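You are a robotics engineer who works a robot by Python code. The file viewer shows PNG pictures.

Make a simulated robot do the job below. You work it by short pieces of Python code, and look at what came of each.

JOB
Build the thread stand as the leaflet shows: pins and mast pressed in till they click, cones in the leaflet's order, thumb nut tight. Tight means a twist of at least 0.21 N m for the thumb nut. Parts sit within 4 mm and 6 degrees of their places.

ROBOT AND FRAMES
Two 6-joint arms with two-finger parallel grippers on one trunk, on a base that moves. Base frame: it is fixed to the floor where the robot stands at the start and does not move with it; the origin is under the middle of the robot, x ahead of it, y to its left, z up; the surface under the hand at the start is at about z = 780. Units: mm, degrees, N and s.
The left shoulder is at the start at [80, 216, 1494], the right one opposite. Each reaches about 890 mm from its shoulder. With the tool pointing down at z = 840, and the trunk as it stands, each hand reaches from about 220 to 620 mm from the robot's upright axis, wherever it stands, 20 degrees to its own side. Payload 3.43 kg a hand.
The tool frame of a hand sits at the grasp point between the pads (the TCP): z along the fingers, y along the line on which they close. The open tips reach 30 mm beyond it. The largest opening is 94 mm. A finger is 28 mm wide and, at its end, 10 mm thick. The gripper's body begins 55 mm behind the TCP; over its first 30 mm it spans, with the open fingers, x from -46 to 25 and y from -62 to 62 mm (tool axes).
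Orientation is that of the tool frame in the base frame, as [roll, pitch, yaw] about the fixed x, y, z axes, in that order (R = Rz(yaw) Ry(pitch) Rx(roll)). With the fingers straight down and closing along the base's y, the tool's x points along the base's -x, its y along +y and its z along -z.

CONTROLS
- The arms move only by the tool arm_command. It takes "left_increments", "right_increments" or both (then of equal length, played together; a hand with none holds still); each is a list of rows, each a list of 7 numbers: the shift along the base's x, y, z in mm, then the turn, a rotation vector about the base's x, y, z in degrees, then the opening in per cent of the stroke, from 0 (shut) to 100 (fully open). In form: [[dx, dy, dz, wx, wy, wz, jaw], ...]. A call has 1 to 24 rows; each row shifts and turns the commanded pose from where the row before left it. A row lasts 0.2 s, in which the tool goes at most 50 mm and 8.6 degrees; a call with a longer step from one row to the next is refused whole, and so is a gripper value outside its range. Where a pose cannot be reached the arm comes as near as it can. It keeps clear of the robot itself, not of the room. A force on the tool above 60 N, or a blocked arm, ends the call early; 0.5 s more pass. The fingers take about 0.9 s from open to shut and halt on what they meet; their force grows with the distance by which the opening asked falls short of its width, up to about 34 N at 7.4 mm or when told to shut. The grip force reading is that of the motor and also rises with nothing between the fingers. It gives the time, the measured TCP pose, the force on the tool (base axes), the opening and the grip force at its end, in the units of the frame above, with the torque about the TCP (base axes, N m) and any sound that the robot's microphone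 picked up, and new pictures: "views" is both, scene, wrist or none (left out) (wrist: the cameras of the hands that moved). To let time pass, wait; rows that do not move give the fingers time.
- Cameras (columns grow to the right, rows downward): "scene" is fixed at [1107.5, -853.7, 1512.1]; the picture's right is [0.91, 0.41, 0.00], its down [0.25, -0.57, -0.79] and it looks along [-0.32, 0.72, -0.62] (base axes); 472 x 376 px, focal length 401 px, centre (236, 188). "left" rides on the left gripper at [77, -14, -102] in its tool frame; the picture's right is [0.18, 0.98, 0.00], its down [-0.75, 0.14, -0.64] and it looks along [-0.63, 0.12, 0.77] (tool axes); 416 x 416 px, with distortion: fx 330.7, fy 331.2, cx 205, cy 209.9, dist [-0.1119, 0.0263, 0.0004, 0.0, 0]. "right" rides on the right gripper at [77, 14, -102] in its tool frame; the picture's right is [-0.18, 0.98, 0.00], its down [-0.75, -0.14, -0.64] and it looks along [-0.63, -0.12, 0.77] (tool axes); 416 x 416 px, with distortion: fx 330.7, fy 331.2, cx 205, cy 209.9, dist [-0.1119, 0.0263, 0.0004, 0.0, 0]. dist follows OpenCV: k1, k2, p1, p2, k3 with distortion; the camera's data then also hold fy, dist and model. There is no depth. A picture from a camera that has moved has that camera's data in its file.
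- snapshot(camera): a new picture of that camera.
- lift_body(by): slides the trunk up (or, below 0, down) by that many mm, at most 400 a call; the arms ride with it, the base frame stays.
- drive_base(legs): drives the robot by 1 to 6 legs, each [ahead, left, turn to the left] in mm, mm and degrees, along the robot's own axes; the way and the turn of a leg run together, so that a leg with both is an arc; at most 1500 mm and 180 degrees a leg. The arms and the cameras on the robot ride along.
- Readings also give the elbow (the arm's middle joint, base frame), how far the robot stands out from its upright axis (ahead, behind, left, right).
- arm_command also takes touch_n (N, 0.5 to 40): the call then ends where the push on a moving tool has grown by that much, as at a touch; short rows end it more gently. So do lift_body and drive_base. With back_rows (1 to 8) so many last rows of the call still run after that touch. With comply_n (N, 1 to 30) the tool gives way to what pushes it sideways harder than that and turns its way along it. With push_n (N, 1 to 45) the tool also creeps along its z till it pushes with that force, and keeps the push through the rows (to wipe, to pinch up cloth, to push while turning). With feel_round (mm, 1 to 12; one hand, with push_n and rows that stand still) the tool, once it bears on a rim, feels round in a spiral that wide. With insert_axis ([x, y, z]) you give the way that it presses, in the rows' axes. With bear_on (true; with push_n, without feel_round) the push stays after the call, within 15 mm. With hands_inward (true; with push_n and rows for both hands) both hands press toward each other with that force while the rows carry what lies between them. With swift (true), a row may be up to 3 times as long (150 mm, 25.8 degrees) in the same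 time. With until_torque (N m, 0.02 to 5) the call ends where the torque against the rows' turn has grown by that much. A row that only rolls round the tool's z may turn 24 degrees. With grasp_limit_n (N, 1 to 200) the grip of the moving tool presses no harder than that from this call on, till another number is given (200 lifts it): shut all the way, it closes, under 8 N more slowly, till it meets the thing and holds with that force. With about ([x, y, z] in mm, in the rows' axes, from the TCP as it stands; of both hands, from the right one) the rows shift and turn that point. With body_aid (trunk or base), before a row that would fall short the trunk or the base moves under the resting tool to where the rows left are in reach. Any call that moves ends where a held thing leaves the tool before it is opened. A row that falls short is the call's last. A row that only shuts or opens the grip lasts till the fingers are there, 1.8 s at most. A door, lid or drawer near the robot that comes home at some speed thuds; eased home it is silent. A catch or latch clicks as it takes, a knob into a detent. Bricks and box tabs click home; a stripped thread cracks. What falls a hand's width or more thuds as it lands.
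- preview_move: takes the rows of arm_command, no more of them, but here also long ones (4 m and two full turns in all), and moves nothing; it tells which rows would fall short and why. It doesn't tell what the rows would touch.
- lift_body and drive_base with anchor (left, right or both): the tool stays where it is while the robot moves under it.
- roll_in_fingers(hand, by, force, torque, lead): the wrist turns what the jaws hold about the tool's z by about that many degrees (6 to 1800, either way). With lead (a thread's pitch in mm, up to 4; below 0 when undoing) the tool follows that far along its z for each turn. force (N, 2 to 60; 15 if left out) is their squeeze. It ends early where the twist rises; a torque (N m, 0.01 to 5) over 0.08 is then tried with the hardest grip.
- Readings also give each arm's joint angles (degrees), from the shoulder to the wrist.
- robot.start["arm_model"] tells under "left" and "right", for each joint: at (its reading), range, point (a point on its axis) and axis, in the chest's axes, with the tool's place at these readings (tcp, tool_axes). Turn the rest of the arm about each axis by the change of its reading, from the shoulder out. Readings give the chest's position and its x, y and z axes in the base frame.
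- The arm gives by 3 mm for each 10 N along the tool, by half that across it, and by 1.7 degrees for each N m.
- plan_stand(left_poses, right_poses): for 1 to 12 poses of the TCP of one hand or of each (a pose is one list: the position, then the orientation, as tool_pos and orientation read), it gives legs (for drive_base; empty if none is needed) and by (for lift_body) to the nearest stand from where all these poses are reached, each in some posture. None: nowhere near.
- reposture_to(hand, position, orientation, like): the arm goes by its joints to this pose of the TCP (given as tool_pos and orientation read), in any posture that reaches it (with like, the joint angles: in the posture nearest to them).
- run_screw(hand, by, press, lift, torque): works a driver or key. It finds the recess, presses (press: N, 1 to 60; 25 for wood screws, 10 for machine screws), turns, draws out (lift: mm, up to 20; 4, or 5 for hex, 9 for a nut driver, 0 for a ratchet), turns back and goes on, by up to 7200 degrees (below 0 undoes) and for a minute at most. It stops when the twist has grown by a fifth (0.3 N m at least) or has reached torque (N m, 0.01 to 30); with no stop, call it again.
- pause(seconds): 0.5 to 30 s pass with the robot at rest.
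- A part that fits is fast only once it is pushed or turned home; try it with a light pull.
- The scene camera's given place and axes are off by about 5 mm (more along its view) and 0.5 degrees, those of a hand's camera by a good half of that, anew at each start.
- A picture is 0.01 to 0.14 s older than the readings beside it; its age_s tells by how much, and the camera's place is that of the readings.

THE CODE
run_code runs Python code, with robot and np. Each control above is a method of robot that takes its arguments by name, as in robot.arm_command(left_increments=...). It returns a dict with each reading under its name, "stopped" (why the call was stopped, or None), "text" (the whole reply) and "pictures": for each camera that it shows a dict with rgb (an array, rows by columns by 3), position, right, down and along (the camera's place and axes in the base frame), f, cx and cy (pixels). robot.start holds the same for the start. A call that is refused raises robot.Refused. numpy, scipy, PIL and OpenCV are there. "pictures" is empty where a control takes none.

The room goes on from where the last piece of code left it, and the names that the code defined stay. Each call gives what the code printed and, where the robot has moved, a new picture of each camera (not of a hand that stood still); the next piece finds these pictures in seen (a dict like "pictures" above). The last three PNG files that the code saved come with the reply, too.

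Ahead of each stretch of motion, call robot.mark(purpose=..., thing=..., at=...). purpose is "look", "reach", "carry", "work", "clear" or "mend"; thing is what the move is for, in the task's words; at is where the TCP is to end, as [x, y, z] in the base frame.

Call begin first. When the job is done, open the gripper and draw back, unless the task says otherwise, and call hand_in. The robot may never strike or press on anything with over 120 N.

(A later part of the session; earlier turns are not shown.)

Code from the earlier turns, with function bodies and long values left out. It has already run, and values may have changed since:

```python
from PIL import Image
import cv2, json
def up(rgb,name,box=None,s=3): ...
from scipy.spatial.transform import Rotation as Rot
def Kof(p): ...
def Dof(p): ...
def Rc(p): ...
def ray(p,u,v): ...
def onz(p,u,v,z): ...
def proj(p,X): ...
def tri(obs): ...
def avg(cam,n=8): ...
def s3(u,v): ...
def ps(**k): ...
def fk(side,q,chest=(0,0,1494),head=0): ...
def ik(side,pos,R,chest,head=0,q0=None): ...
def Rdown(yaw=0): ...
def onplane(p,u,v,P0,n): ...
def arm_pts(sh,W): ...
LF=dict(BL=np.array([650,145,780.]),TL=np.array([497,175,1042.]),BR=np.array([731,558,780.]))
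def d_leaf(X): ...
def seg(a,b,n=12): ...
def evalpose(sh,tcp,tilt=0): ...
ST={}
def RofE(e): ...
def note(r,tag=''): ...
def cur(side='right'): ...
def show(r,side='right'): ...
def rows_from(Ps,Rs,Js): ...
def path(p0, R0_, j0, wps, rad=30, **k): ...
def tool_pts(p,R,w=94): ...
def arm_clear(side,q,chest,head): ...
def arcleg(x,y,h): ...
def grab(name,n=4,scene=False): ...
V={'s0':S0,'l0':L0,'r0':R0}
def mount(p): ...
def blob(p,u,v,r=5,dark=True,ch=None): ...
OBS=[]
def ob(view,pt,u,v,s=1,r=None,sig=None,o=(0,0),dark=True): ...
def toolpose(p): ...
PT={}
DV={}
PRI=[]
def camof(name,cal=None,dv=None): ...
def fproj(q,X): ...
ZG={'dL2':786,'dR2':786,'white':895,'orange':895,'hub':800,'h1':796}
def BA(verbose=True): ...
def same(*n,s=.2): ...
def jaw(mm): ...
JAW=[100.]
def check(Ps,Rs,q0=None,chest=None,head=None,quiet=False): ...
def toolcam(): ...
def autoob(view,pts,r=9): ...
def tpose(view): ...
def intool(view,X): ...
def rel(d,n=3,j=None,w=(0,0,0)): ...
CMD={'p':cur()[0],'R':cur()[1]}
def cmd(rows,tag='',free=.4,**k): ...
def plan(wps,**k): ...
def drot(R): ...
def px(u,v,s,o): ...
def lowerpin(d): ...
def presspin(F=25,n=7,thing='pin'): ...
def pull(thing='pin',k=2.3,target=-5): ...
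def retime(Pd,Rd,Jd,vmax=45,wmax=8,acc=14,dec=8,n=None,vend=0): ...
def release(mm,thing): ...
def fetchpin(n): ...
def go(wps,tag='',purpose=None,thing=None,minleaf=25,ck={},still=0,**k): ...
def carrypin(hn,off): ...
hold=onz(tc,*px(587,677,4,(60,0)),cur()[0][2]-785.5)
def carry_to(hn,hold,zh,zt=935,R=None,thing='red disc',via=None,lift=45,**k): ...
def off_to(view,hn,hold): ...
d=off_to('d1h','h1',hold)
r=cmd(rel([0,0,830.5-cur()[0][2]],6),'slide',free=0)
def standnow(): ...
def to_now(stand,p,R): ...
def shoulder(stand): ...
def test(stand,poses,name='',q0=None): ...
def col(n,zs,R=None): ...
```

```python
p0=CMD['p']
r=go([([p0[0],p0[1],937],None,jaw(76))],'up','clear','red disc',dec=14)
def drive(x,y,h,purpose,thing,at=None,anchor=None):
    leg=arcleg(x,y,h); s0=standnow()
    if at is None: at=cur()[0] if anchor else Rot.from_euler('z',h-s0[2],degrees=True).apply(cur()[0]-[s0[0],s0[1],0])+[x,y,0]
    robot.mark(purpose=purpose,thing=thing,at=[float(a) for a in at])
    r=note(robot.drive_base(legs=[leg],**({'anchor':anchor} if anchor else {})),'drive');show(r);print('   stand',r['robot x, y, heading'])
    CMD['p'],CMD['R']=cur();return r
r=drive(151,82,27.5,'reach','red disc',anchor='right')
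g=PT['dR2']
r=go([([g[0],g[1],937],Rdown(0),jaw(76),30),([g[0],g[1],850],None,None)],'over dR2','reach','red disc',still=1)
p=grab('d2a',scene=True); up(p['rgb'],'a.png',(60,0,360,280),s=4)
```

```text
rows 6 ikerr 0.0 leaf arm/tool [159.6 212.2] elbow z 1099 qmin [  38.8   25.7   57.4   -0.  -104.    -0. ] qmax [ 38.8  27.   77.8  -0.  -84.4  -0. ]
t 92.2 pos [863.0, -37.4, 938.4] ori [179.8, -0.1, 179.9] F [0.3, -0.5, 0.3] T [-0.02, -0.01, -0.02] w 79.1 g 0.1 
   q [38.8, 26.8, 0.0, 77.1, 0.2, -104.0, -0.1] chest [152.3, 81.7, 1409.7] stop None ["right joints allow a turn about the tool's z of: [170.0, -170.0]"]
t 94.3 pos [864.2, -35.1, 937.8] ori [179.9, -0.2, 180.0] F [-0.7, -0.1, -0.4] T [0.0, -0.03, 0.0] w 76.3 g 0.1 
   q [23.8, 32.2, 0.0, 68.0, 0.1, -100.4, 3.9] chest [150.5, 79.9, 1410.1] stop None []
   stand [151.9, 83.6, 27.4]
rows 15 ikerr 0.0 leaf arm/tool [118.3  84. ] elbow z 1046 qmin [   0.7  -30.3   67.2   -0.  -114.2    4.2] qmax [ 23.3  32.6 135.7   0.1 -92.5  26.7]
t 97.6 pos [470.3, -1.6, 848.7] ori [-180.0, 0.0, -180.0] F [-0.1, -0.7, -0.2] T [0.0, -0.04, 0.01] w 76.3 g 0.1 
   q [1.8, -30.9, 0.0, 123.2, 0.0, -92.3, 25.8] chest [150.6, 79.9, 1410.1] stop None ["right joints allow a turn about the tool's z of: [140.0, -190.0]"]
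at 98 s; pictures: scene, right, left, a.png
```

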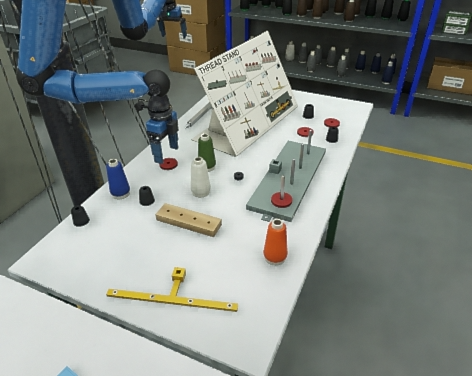

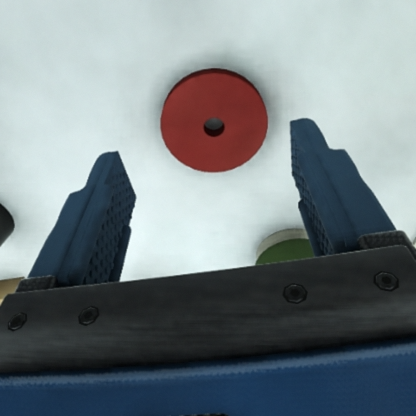

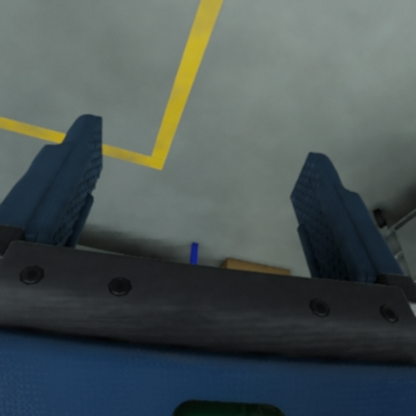

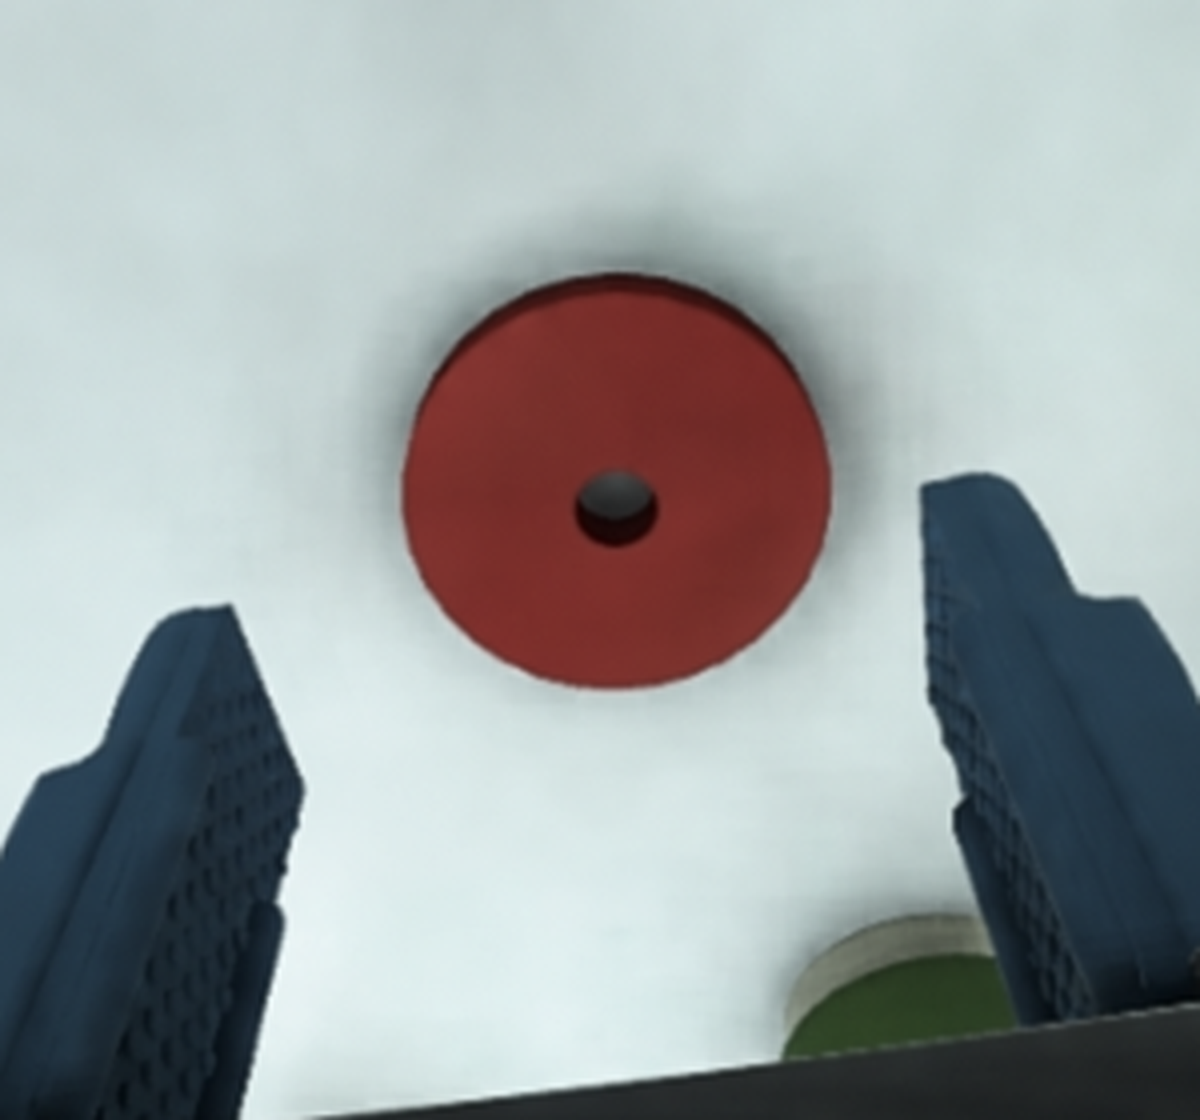

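```python
def pickdisc(view,n):
    BA(False);g=PT[n];t=tpose(view)[0];d=g-t;print(g,np.round(DV[view],2),d,'cmd-meas',CMD['p']-cur()[0])
    robot.mark(purpose='reach',thing='red disc',at=[float(g[0]),float(g[1]),811])
    r=cmd(rel([d[0],d[1],d[2]+25.6],5,j=jaw(67)),'down',free=0)
    r=cmd([[0,0,0,0,0,0,jaw(51)]],'grip '+n,free=0);return r
ob('d2a','dR2',616,508,4,o=(60,0),sig=.3)
r=pickdisc('d2a','dR2')
p=grab('d2g'); up(p['rgb'],'a.png',(60,0,360,280),s=4)
```

```text
[469.7   1.9 785.2] [ 0.1  0.   0.   0.  -0.  -0. ] [ -0.7   3.5 -63.5] cmd-meas [0.5 1.5 0.8]
t 98.9 pos [469.1, 1.6, 810.4] ori [-180.0, 0.0, -180.0] F [0.4, 0.1, -0.4] T [0.03, 0.01, -0.02] w 66.3 g 0.1 
   q [0.9, -29.9, 0.0, 115.8, 0.0, -85.8, 26.7] chest [150.6, 79.9, 1410.1] stop None ["right joints allow a turn about the tool's z of: [140.0, -200.0]"]
t 99.8 pos [469.5, 2.2, 811.5] ori [179.9, 0.0, -180.0] F [-0.9, -0.5, 0.1] T [0.0, 0.0, 0.0] w 56.7 g 26.7 
   q [0.9, -29.9, 0.0, 116.0, 0.1, -85.9, 26.7] chest [150.4, 79.9, 1410.0] stop None ["right joints allow a turn about the tool's z of: [140.0, -200.0]"]
at 100 s; pictures: scene, right, a.png
```

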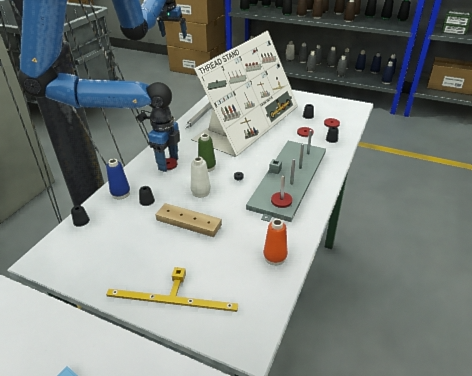

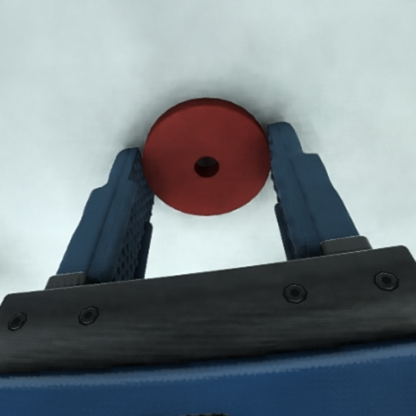

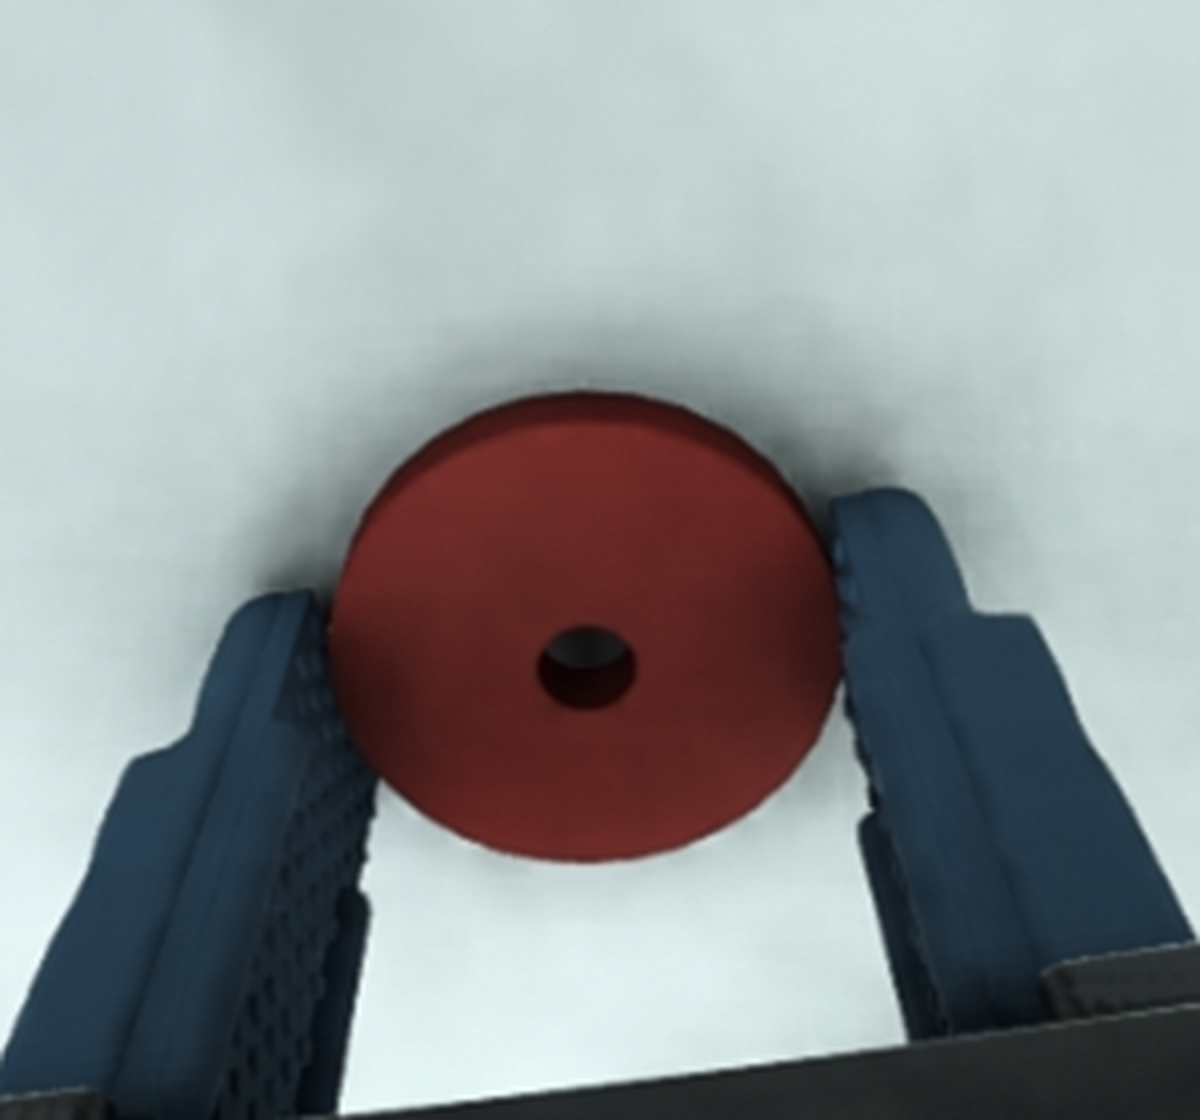

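```python
tc=toolcam(); hold=onz(tc,*px(586,667,4,(60,0)),25.8); print(hold,PT['green'])
r=carry_to('h2',hold,920,zt=938,R=Rdown(0),lift=938-CMD['p'][2])
p=grab('d2h'); up(p['rgb'],'a.png',(0,0,416,290),s=3.5)
```

```text
[ 0.2 -0.9 25.8] [587.5  41.8 891.1]
rows 16 ikerr 0.0 leaf arm/tool [106.9  66.2] elbow z 1046 qmin [  -0.2  -30.2   60.6   -0.  -114.3   12.6] qmax [ 14.8  34.6 135.8   0.  -85.9  27.6]
t 103.5 pos [863.6, 48.5, 919.7] ori [179.9, 0.0, -180.0] F [0.6, -0.8, -0.9] T [0.03, 0.01, -0.03] w 56.7 g 26.3 
   q [15.0, 34.2, 0.0, 61.6, 0.1, -95.8, 12.6] chest [150.8, 80.0, 1410.1] stop None ["right joints allow a turn about the tool's z of: [160.0, -180.0]"]
at 104 s; pictures: scene, right, a.png
```

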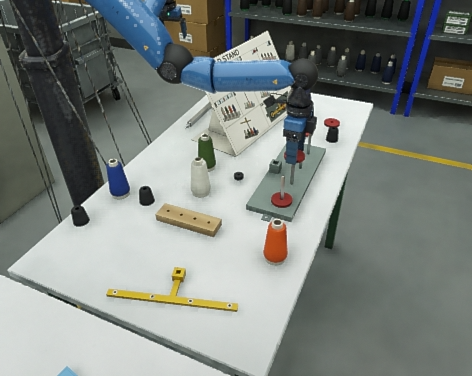

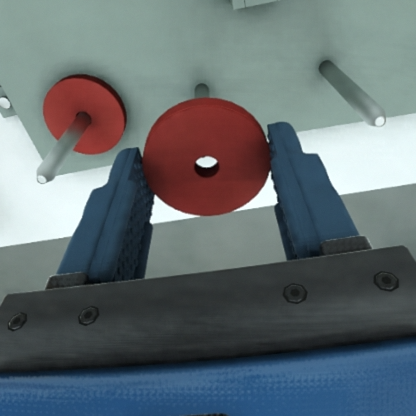

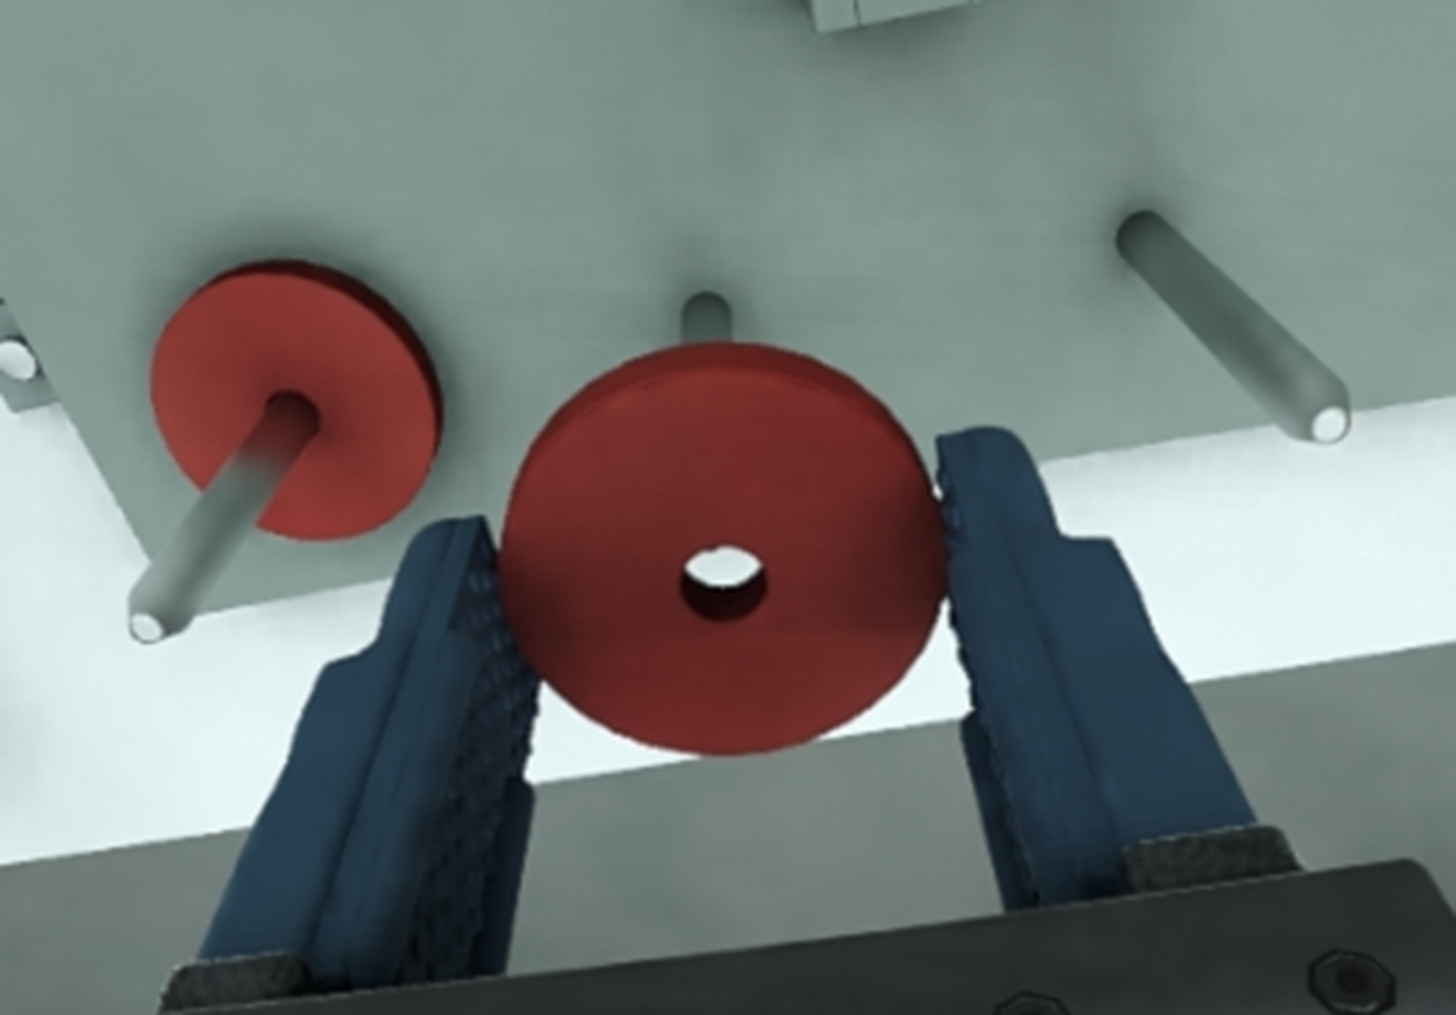

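```python
ob('d2h','h2',706,316,3.5,sig=.5);ob('d2h','h3',1141,236,3.5,sig=.5);ob('d2h','t3',1328,423,3.5,sig=.4);ob('d2h','t1',147,627,3.5,sig=.4)
for i in '13': PT['t'+i]=PT['h'+i]+[0,0,86];ZG['t'+i]=881
PRI.append(lambda P:np.r_[(P['t1']-P['h1'])[:2]/.7,(P['t3']-P['h3'])[:2]/.7,(P['t2'][2]-P['t1'][2])/.3,(P['t2'][2]-P['t3'][2])/.3])
BA(False);print([PT['t'+i] for i in '1234'],np.round(DV['d2h'],2))
def thread(view,hn,hold,thing,zend,n=6,extra=(0,0)):
    d=off_to(view,hn,hold); e=CMD['p']-cur()[0]; print('off',d,'cmd-meas',e); d=d-0.7*e+[extra[0],extra[1],0]
    robot.mark(purpose='carry',thing=thing+' onto its pin',at=[float(PT[hn][0]),float(PT[hn][1]),zend])
    r=cmd([[float(d[0])*.7,float(d[1])*.7,-1,0,0,0,JAW[0]],[float(d[0])*.3,float(d[1])*.3,-3,0,0,0,JAW[0]]]+[[0,0,-4.5,0,0,0,JAW[0]]]*n,'thread',touch_n=4,free=0)
    return r
r=thread('d2h','h2',hold,'red disc',831,n=5)
if not r['stopped']:
    r=cmd(rel([0,0,830.5-cur()[0][2]],6),'slide',free=0)
    if abs(r['right_contact_force'][2])<8: release(67,'red disc')
```

```text
[array([862.3, -39.8, 880.2]), array([863. ,  45.3, 880.3]), array([861.6, 129.8, 880.2]), array([861.1, 215.2, 880.3])] [-0.2  0.   0.1 -0.   0.   0. ]
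off [ -0.5  -2.7 -12.3] cmd-meas [-0.4 -1.5  0.2]
t 105.3 pos [862.2, 44.6, 893.1] ori [179.9, 0.0, -180.0] F [-0.4, -1.2, 0.0] T [-0.01, 0.0, 0.02] w 56.7 g 26.6 
   q [15.4, 34.2, 0.0, 56.7, 0.1, -90.8, 12.2] chest [150.8, 80.0, 1410.1] stop None ["right joints allow a turn about the tool's z of: [160.0, -180.0]"]
t 107.0 pos [862.5, 43.9, 829.1] ori [179.9, 0.0, -180.0] F [0.1, -0.5, 0.1] T [0.06, 0.02, 0.0] w 56.7 g 26.7 
   q [15.4, 38.3, 0.0, 37.8, 0.1, -76.1, 12.2] chest [150.6, 80.1, 1410.0] stop None ["right joints allow a turn about the tool's z of: [160.0, -180.0]"]
t 107.7 pos [862.6, 44.1, 828.6] ori [179.9, 0.0, -180.0] F [-0.1, -0.1, -0.4] T [0.01, 0.0, -0.05] w 66.5 g 0.2 
   q [15.4, 38.4, 0.0, 37.6, 0.1, -76.0, 12.2] chest [150.8, 80.0, 1410.0] stop None ["right joints allow a turn about the tool's z of: [160.0, -180.0]"]
at 108 s; pictures: scene, right
```

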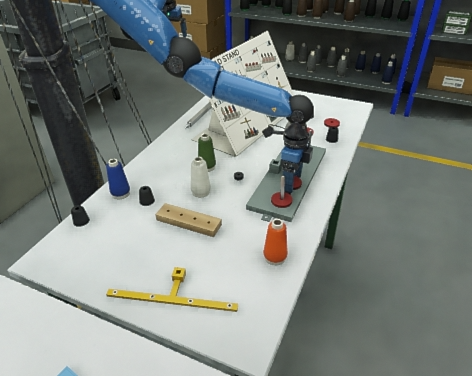

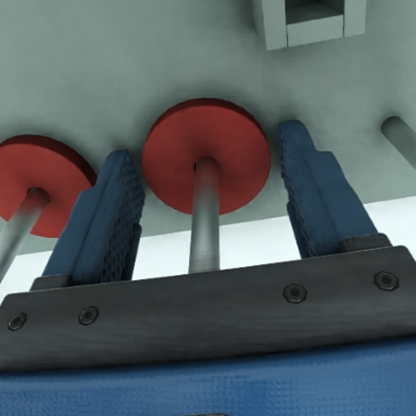

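```python
S1=avg('scene',6);V['s1']=S1;Sc=camof('s1')
im=cv2.resize(S1['rgb'],None,fx=3,fy=3,interpolation=cv2.INTER_CUBIC)
P,Rt=fk('right',ST['right_joint angles'],ST['chest position'],ST['robot x, y, heading'][2])
def circ(X,r,c=(255,0,0)):
    u,v=fproj(Sc,X)[0];z=(X-Sc['position'])@Sc['along'];cv2.circle(im,(int(u*3+1),int(v*3+1)),int(r/z*Sc['f']*3),c,1)
for X in seg(P[1],P[3],5): circ(X,50)
circ(P[4],48,(255,255,0))
for X in seg(P[4],P[5],4)[1:]: circ(X,42)
circ(P[6],42)
BL=PT['leafBL'].copy();BR=onz(Sc,*s3(891,321),BL[2]);e=(BR-BL)/np.linalg.norm(BR-BL)
TL=onplane(Sc,*s3(583,203),BL,e);TR=onplane(Sc,*s3(802,91),BR,e);print(BL,BR,TL,TR);LF.update(BL=BL,BR=BR,TL=TL)
Image.fromarray(im[:700,200:1100]).resize((1350,1050)).save('a.png')
it={n:[(*PT[n][:2],z) for z in zs] for n,zs in {'dL1':(811,850),'dL2':(811,850),'kL1':(825,865),'kL2':(825,865),'h3':(830,940),'h4':(830,940)}.items()}
for h in (55,65,75):
  for y in (150,200,250,300,350):
    out=[]
    for k,v in it.items():
        sh=shoulder((152,y,h,0));zs=range(1200,1510,10)
        c=[min(evalpose(sh+[0,0,z],t) for t in v) for z in zs];i=int(np.argmax(c));ok=[z for z,cc in zip(zs,c) if cc>35]
        out.append('%s %3d@%d(%s)'%(k,c[i],zs[i],ok[0] if ok else '-'))
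    print(h,y,sh[:2],' '.join(out))
```

```text
[647.8 129.8 783. ] [723.9 531.  783. ] [ 498.9  158.1 1042.9] [ 578.8  558.5 1048.3]
55 150 [374.3  91.5] dL1  61@1450(1430) dL2  39@1270(1270) kL1  77@1350(1300) kL2  42@1390(1390) h3 102@1500(1410) h4  84@1480(1420)
55 200 [374.3 141.5] dL1  66@1480(1450) dL2  50@1330(1320) kL1  74@1380(1330) kL2  51@1440(1430) h3  93@1500(1440) h4  84@1490(1440)
55 250 [374.3 191.5] dL1  65@1500(1470) dL2  49@1370(1360) kL1  78@1410(1360) kL2  56@1480(1460) h3  83@1490(1440) h4  89@1500(1450)
55 300 [374.3 241.5] dL1  51@1500(1490) dL2  49@1400(1390) kL1  81@1430(1390) kL2  50@1500(1480) h3  78@1480(1440) h4  87@1500(1450)
55 350 [374.3 291.5] dL1  41@1500(1500) dL2  60@1430(1410) kL1  80@1440(1400) kL2  34@1500(-) h3  77@1470(1430) h4  79@1490(1450)
65 150 [381. 131.] dL1  68@1480(1450) dL2  54@1330(1310) kL1  84@1390(1320) kL2  55@1440(1420) h3  90@1500(1440) h4  92@1500(1440)
65 200 [381. 181.] dL1  66@1500(1470) dL2  51@1370(1350) kL1  78@1410(1360) kL2  52@1470(1450) h3  89@1500(1450) h4  86@1500(1450)
65 250 [381. 231.] dL1  51@1500(1490) dL2  61@1410(1390) kL1  79@1430(1390) kL2  53@1500(1480) h3  83@1490(1440) h4  84@1500(1450)
65 300 [381. 281.] dL1  40@1500(1500) dL2  59@1430(1410) kL1  88@1450(1400) kL2  35@1500(1500) h3  81@1480(1430) h4  85@1500(1450)
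65 350 [381. 331.] dL1  34@1500(-) dL2  64@1450(1430) kL1  79@1450(1410) kL2  20@1500(-) h3  73@1460(1420) h4  80@1490(1450)
75 150 [380.9 171.1] dL1  70@1500(1470) dL2  49@1360(1340) kL1  83@1410(1350) kL2  57@1470(1450) h3  89@1500(1440) h4  87@1500(1450)
75 200 [380.9 221.1] dL1  54@1500(1480) dL2  56@1400(1380) kL1  83@1430(1380) kL2  57@1500(1480) h3  92@1500(1440) h4  84@1500(1450)
75 250 [380.9 271.1] dL1  42@1500(1500) dL2  64@1430(1410) kL1  78@1440(1400) kL2  39@1500(1500) h3  79@1480(1430) h4  85@1500(1450)
75 300 [380.9 321.1] dL1  35@1500(1500) dL2  67@1450(1430) kL1  81@1450(1410) kL2  23@1500(-) h3  71@1460(1420) h4  79@1490(1450)
75 350 [380.9 371.1] dL1  31@1500(-) dL2  64@1460(1440) kL1  77@1450(1420) kL2  11@1500(-) h3  68@1440(1400) h4  77@1480(1440)
at 108 s; pictures: a.png
```

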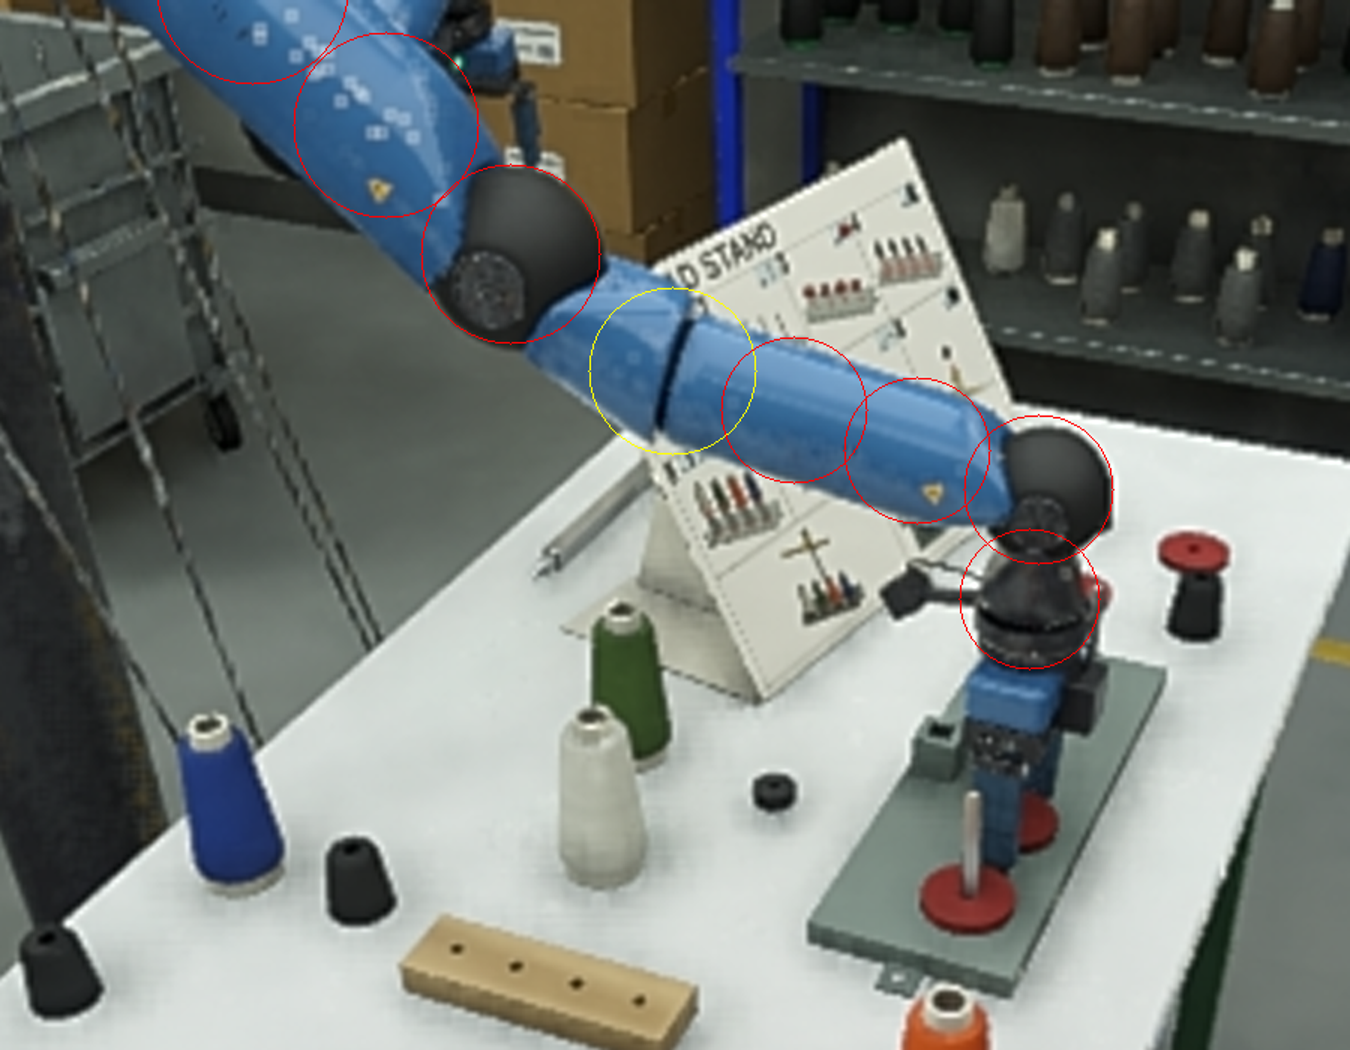

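```python
def trunk(by,purpose,thing,**k):
    at=cur()[0]+([0,0,by] if 'anchor' not in k else 0)
    robot.mark(purpose=purpose,thing=thing,at=[float(a) for a in at])
    r=note(robot.lift_body(by=float(by),**k),'trunk');show(r)
    if 'anchor' not in k: CMD['p']=CMD['p']+[0,0,by]
    CMD['p']=(CMD['p']+cur()[0])/2; return r
def legs_to(x,y,h,n=1):
    x0,y0,h0,_=standnow();L=[]
    for i in range(n):
        hh=np.radians(h0+(h-h0)*i/n);c,s=np.cos(hh),np.sin(hh);d=np.array([[c,s],[-s,c]])@[(x-x0)/n,(y-y0)/n];th=np.radians(h-h0)/n
        M=np.eye(2) if abs(th)<1e-4 else np.array([[np.sin(th),-(1-np.cos(th))],[1-np.cos(th),np.sin(th)]])/th
        a=np.linalg.solve(M,d);L.append([float(a[0]),float(a[1]),float((h-h0)/n)])
    return L
def drive(x,y,h,purpose,thing,at=None,anchor=None,n=1):
    L=legs_to(x,y,h,n); s0=standnow()
    if at is None: at=cur()[0] if anchor else Rot.from_euler('z',h-s0[2],degrees=True).apply(cur()[0]-[s0[0],s0[1],0])+[x,y,0]
    robot.mark(purpose=purpose,thing=thing,at=[float(a) for a in at])
    r=note(robot.drive_base(legs=L,**({'anchor':anchor} if anchor else {})),'drive');show(r);print('   stand',r['robot x, y, heading'])
    CMD['p'],CMD['R']=cur();return r
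def sweep(x,y,h,p,R,z=None):
    x0,y0,h0,z0=standnow();z=z or z0;q=None;o=[]
    for t in np.linspace(0,1,7):
        o.append(check([np.array(p,float)],[R],q0=q,chest=(x0+(x-x0)*t,y0+(y-y0)*t,z),head=h0+(h-h0)*t,quiet=True)[0])
    print(np.array(o))
print(ST['trunk travel left (down, up)'])
sweep(150,215,68,CMD['p']+[0,0,92],CMD['R'],z=1502)
B=(150,215,68)
test(B+(1502,),col('dL1',[925,850,811],Rdown(15)),'dL1');test(B+(1502,),col('h3',[935,830]),'h3');test(B+(1502,),col('h4',[935,830]),'h4')
test(B+(1502,),col('dL2',[960],Rdown(20)),'dL2 hover');test(B+(1392,),col('dL2',[850,811],Rdown(20)),'dL2')
test(B+(1430,),col('kL1',[865,825],Rdown(15)),'kL1')
for yw in (30,50,70): test(B+(1502,),col('kL2',[865,825],Rdown(yw)),'kL2 %d'%yw)
```

```text
[-741.0, 99.0]
[[   0.   216.8  217.1 1245.3   15.    39.3   35.3    0.   -74.6   12.3]
 [   0.   186.5  217.1 1214.3   26.    31.9   48.6    0.   -80.5    8.1]
 [   0.   160.3  217.1 1197.8   37.6   27.5   56.1    0.   -83.6    3.3]
 [   0.   135.9  217.1 1189.    49.7   24.9   60.3    0.   -85.2   -2. ]
 [   0.   118.8  217.1 1186.1   62.1   24.    61.8    0.   -85.8   -7.6]
 [   0.   112.4  217.1 1188.4   74.5   24.7   60.6    0.   -85.3  -13.3]
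 [   0.   118.8  217.1 1196.6   86.8   27.1   56.7    0.   -83.8  -18.8]]
dL1 (150, 215, 68, 1502) | ik 0 leaf [60.5 62.2] q1 48 q2 25 q4 38 q7 5| every row is in reach
h3 (150, 215, 68, 1502) | ik 0 leaf [ 95.  155.2] q1 77 q2 32 q4 30 q7 -9| every row is in reach
h4 (150, 215, 68, 1502) | ik 0 leaf [ 88.2 140.9] q1 67 q2 29 q4 35 q7 1| every row is in reach
dL2 hover (150, 215, 68, 1502) | ik 0 leaf [151.4 180.2] q1 41 q2 37 q4 47 q7 7| every row is in reach
dL2 (150, 215, 68, 1392) | ik 0 leaf [ 57.  105.1] q1 41 q2 41 q4 32 q7 7| every row is in reach
kL1 (150, 215, 68, 1430) | ik 0 leaf [ 89.9 151.7] q1 52 q2 40 q4 29 q7 1| every row is in reach
kL2 30 (150, 215, 68, 1502) | ik 0 leaf [65.3 22.6] q1 33 q2 35 q4 24 q7 5| every row is in reach
kL2 50 (150, 215, 68, 1502) | ik 0 leaf [65.3 14.3] q1 33 q2 35 q4 24 q7 -15| every row is in reach
kL2 70 (150, 215, 68, 1502) | ik 0 leaf [65.3 12.1] q1 33 q2 35 q4 24 q7 -35| every row is in reach
at 108 s; pictures: scene
```

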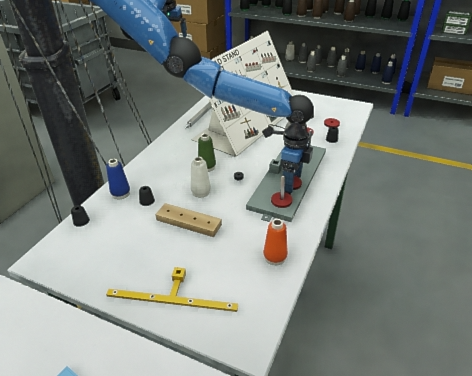

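```python
def arm_clear(side,q,chest,head):
    P,Rt=fk(side,q,chest,head)
    a=min(d_leaf(seg(P[1],P[3])).min()-54,d_leaf(seg(P[3],P[4],5)).min()-48,d_leaf(seg(P[4],P[5])).min()-42,d_leaf(seg(P[5],P[7]-85*Rt[:,2])).min()-42)
    return a,d_leaf(tool_pts(P[7],Rt,WCHK[0])).min()
WCHK=[76]
r=trunk(93,'clear','red disc')
r=drive(*B,'reach','red disc',anchor='right',n=2)
print(r['text'][-400:])
```

```text
t 109.4 pos [862.3, 45.8, 921.5] ori [179.9, 0.0, -180.0] F [0.3, -0.7, -0.3] T [0.02, 0.0, -0.01] w 66.5 g 0.0 
   q [15.4, 38.3, 0.0, 37.8, 0.1, -76.0, 12.2] chest [149.7, 80.2, 1502.0] stop None []
t 115.8 pos [862.6, 42.6, 922.4] ori [179.9, 0.3, 179.7] F [-0.6, 0.2, 0.1] T [-0.01, -0.02, 0.0] w 66.5 g 0.0 
   q [87.5, 26.9, 0.0, 57.6, 0.2, -84.3, -19.1] chest [150.6, 216.5, 1501.3] stop None []
   stand [150.5, 217.9, 68.0]
_gripper_width: 66.5
right_finger_force: 0.0
right_joint angles: [87.5, 26.9, 0.0, 57.6, 0.2, -84.3, -19.1]
right_elbow: [564.8, 143.6, 1196.9]
trunk travel left (down, up): [-834.0, 6.0]
robot x, y, heading: [150.5, 217.9, 68.0]
stands out: [305.0, 404.0, 668.0, 773.0]
chest position: [150.6, 216.5, 1501.3]
chest axes: [[0.3729, 0.9279, -0.0004], [-0.9279, 0.3729, -0.0001], [0.0001, 0.0004, 1.0]]
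at 116 s; pictures: scene, right, left
```

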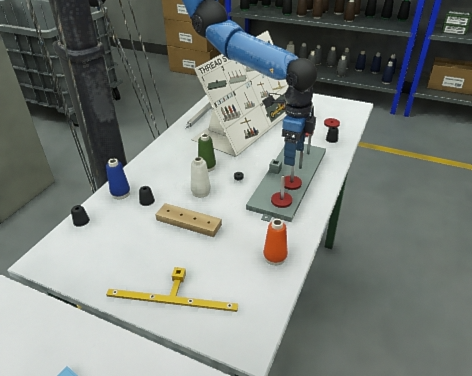

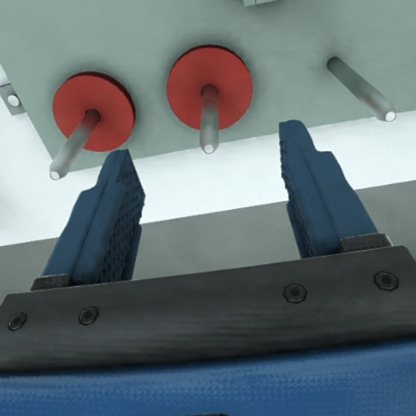

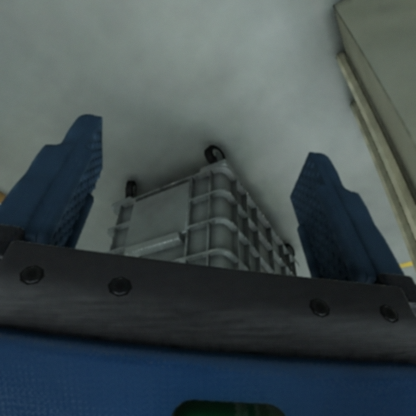

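```python
p=grab('b1')
def autob(view,pts,r=5,dark=False,sig=.4):
    q=camof(view)
    for n in pts:
        u,v=fproj(q,PT[n])[0]; g=V[view]['rgb'].astype(float).mean(2)
        gs=cv2.GaussianBlur(g,(0,0),1.5)-cv2.GaussianBlur(g,(0,0),3.5); w=7; ui,vi=int(round(u)),int(round(v)); sub=gs[vi-w:vi+w+1,ui-w:ui+w+1]*(-1 if dark else 1)
        j,i=np.unravel_index(sub.argmax(),sub.shape); print(n,'pred',round(u,1),round(v,1),'found',ui-w+i,vi-w+j)
autob('b1',['t1','t2','t3'])
ob('b1','t1',55.3,174.6,sig=.5);ob('b1','t2',209.2,148.6,sig=.5);ob('b1','t3',390.5,116.3,sig=.5)
p0=CMD['p'];g=PT['dL1'];print(g)
r=go([([p0[0]-8,p0[1]+45,935],None,None,25),([g[0],g[1],935],Rdown(10),jaw(76),30),([g[0],g[1],850],None,None)],'over dL1','reach','red disc',still=1,minleaf=45)
p=grab('d3a',scene=True); up(p['rgb'],'a.png',(0,0,416,290),s=3.5)
```

```text
t1 pred 54.3 175.9 found 55 174
t2 pred 213.6 147.9 found 209 147
t3 pred 389.1 116.5 found 390 114
[808.5 363.2 785.2]
rows 14 ikerr 0.0 leaf arm/tool [57.9 81.3] elbow z 1161 qmin [ 48.3  14.8  55.1  -0.  -92.9 -18.9] qmax [ 87.2  26.9  78.1   0.2 -75.    9.7]
t 119.3 pos [806.6, 361.4, 851.5] ori [-180.0, -0.1, -170.1] F [-0.5, 0.0, 0.7] T [-0.01, 0.0, 0.02] w 75.6 g 0.0 
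   q [48.6, 19.3, 0.0, 56.1, 0.0, -75.4, 9.6] chest [150.4, 216.0, 1501.3] stop None ["right joints allow a turn about the tool's z of: [160.0, -180.0]"]
at 119 s; pictures: scene, right, a.png
```

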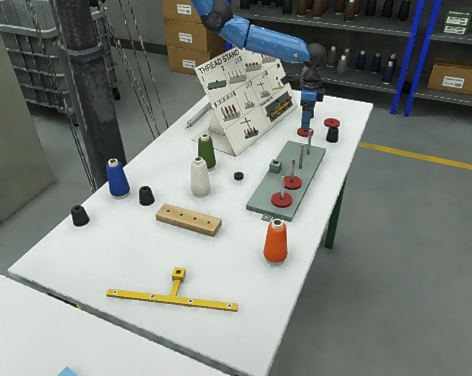

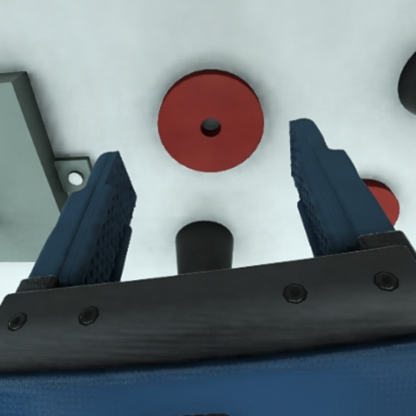

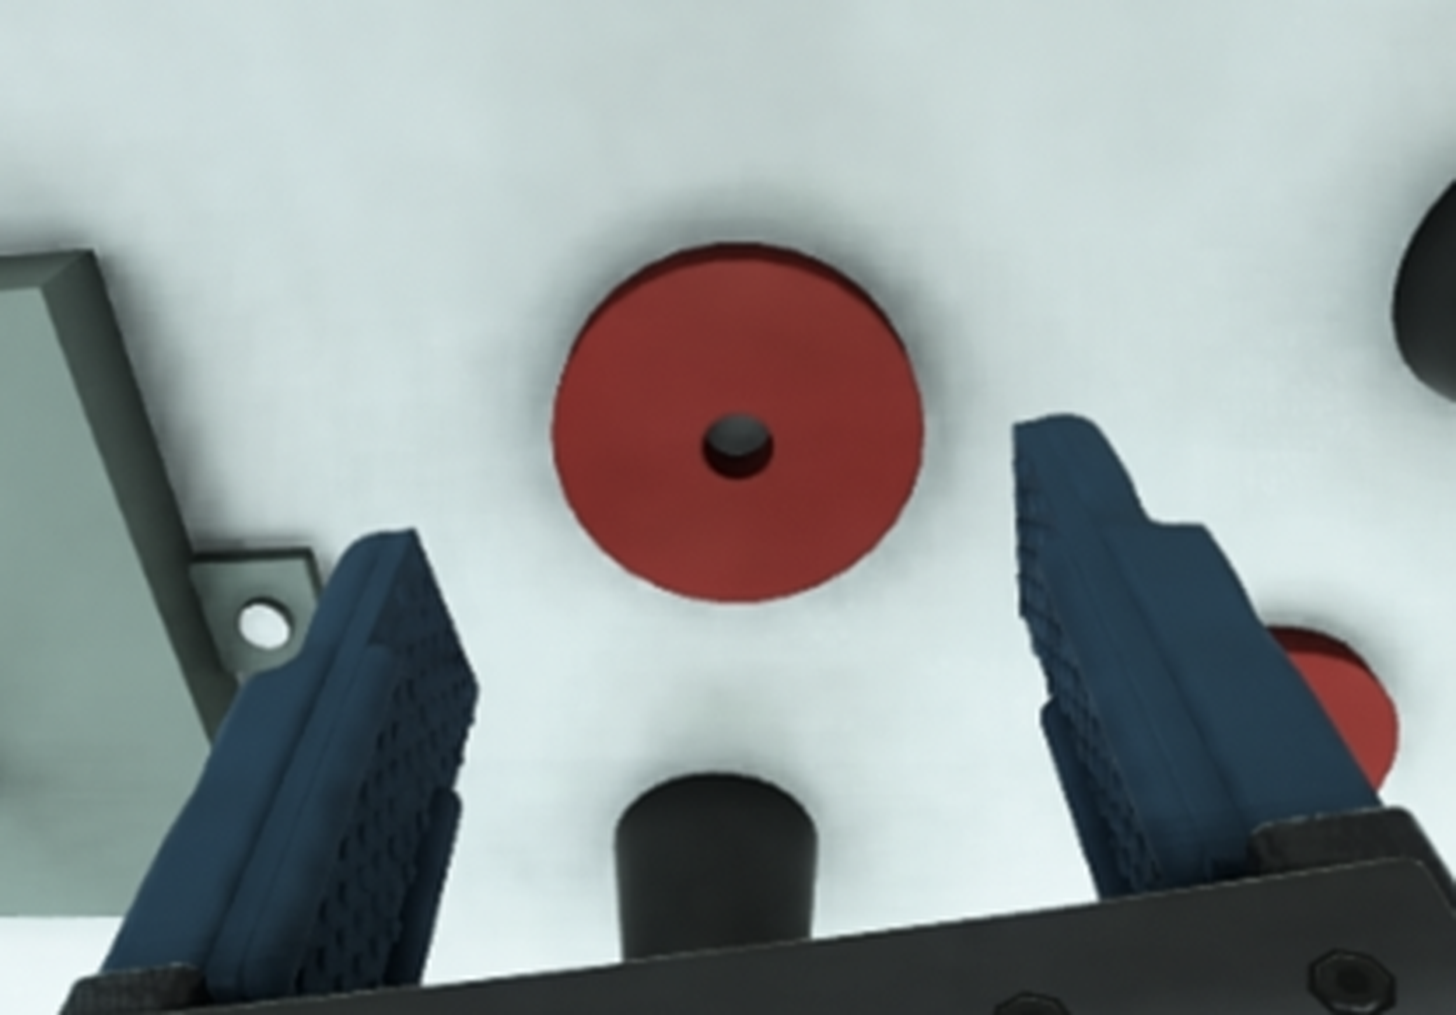

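```python
q=camof('b1');im=cv2.resize(V['b1']['rgb'][20:200],None,fx=3.5,fy=3.5,interpolation=cv2.INTER_CUBIC)
for i in '123':
    for z in (0,8,43,85):
        u,v=fproj(q,PT['h'+i]+[0,0,z])[0];cv2.circle(im,(int((u+.5)*3.5),int((v-20+.5)*3.5)),3,(255,255,0),-1)
Image.fromarray(im).save('a.png')
for i in '123':
    o=[o for o in OBS if o[:2]==('b1','t'+i)][0];print(i,onz(q,o[2],o[3],880.5),PT['h'+i])
up(V['s_d3a']['rgb'],'b.png',(240,120,340,220),s=10)
```

```text
1 [861.5 -38.6 880.5] [863.4 -39.8 795.2]
2 [862.9  43.2 880.5] [862.7  45.  795.2]
3 [861.4 130.3 880.5] [861.9 129.8 795.2]
at 119 s; pictures: a.png, b.png
```

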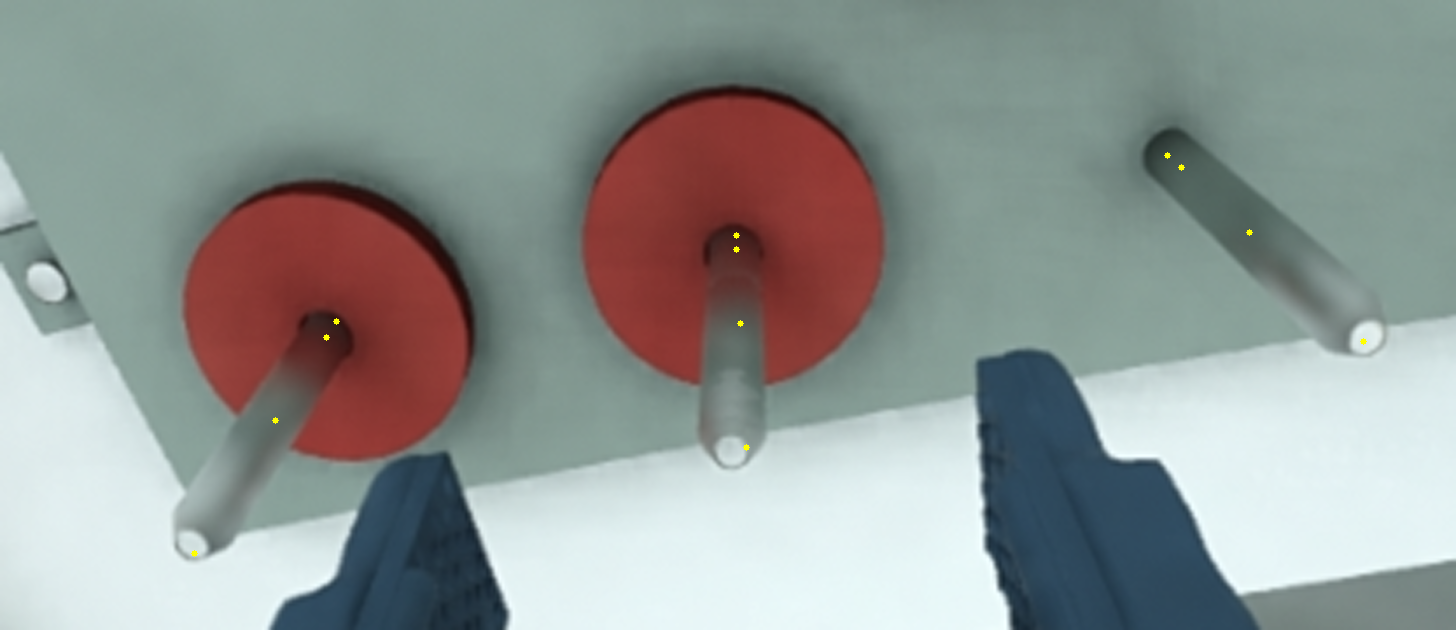

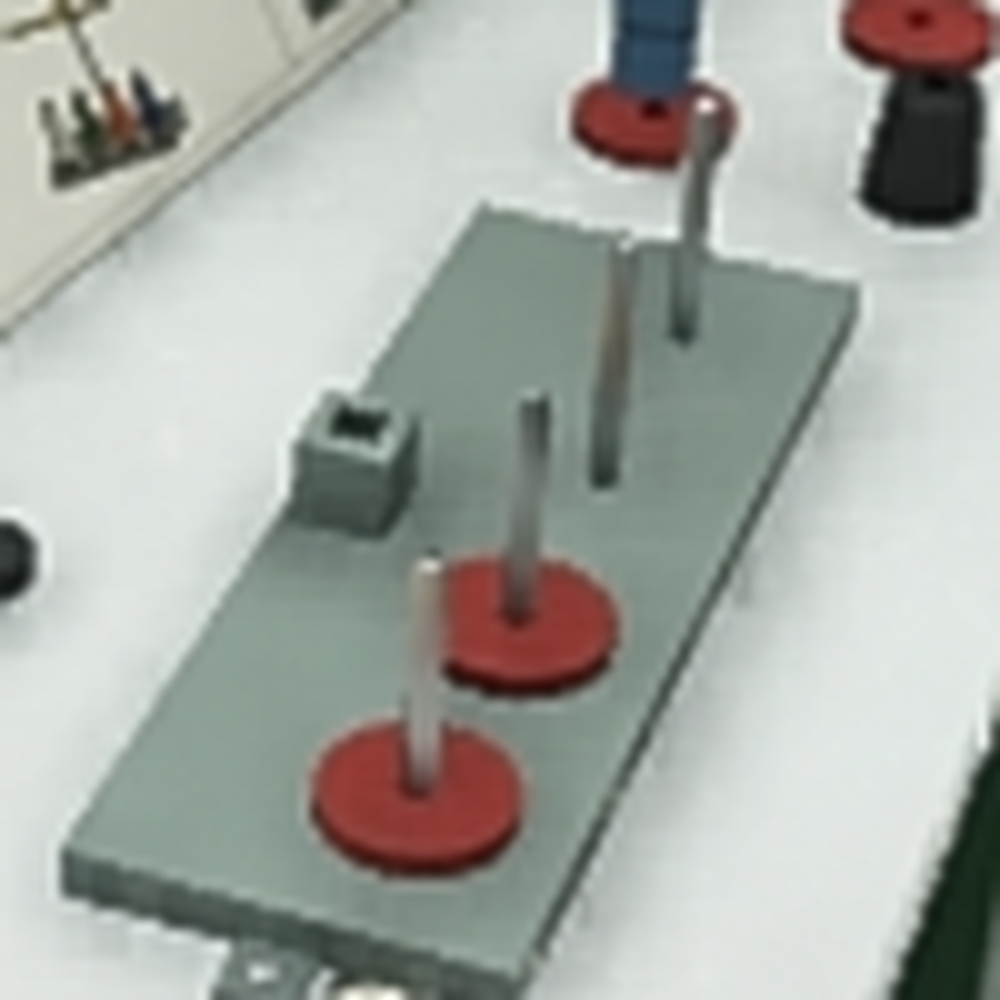

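```python
OBS[:]=[o for o in OBS if o[:2]!=('d1h','t2')]
PRI[:]=PRI[:-2]+[lambda P:np.r_[np.concatenate([(P['t'+i]-P['h'+i])[:2]/1.5 for i in '1234']),[(P['t'+i][2]-P['t1'][2])/.3 for i in '234']]]
ob('b1','lug',45,283,3.5,o=(0,20));ob('b1','h3',1167,153,3.5,o=(0,20),sig=.5)
ob('d3a','dL1',738,446,3.5,sig=.3);ob('d3a','bc2',41,288,3.5)
r=pickdisc('d3a','dL1')
p=grab('d3g'); up(p['rgb'],'a.png',(60,0,360,280),s=4)
```

```text
[807.3 362.6 785.5] [ 0.3 -0.3  0.5 -0.  -0.   0. ] [  0.4   1.6 -66.4] cmd-meas [ 1.1  1.1 -0.9]
t 120.6 pos [806.4, 364.1, 810.7] ori [-180.0, -0.1, -170.1] F [-0.6, 0.6, 1.3] T [-0.03, -0.02, 0.01] w 66.5 g 0.0 
   q [48.3, 24.6, 0.0, 39.1, 0.0, -63.8, 9.9] chest [151.2, 217.0, 1501.9] stop None ["right joints allow a turn about the tool's z of: [160.0, -180.0]"]
t 121.6 pos [806.6, 364.2, 810.7] ori [-180.0, -0.1, -170.1] F [0.4, -0.7, 1.2] T [0.0, 0.0, 0.0] w 57.0 g 26.9 
   q [48.3, 24.5, 0.0, 39.4, 0.0, -63.9, 9.9] chest [149.7, 217.1, 1501.1] stop None ["right joints allow a turn about the tool's z of: [160.0, -180.0]"]
at 122 s; pictures: scene, right, a.png
```

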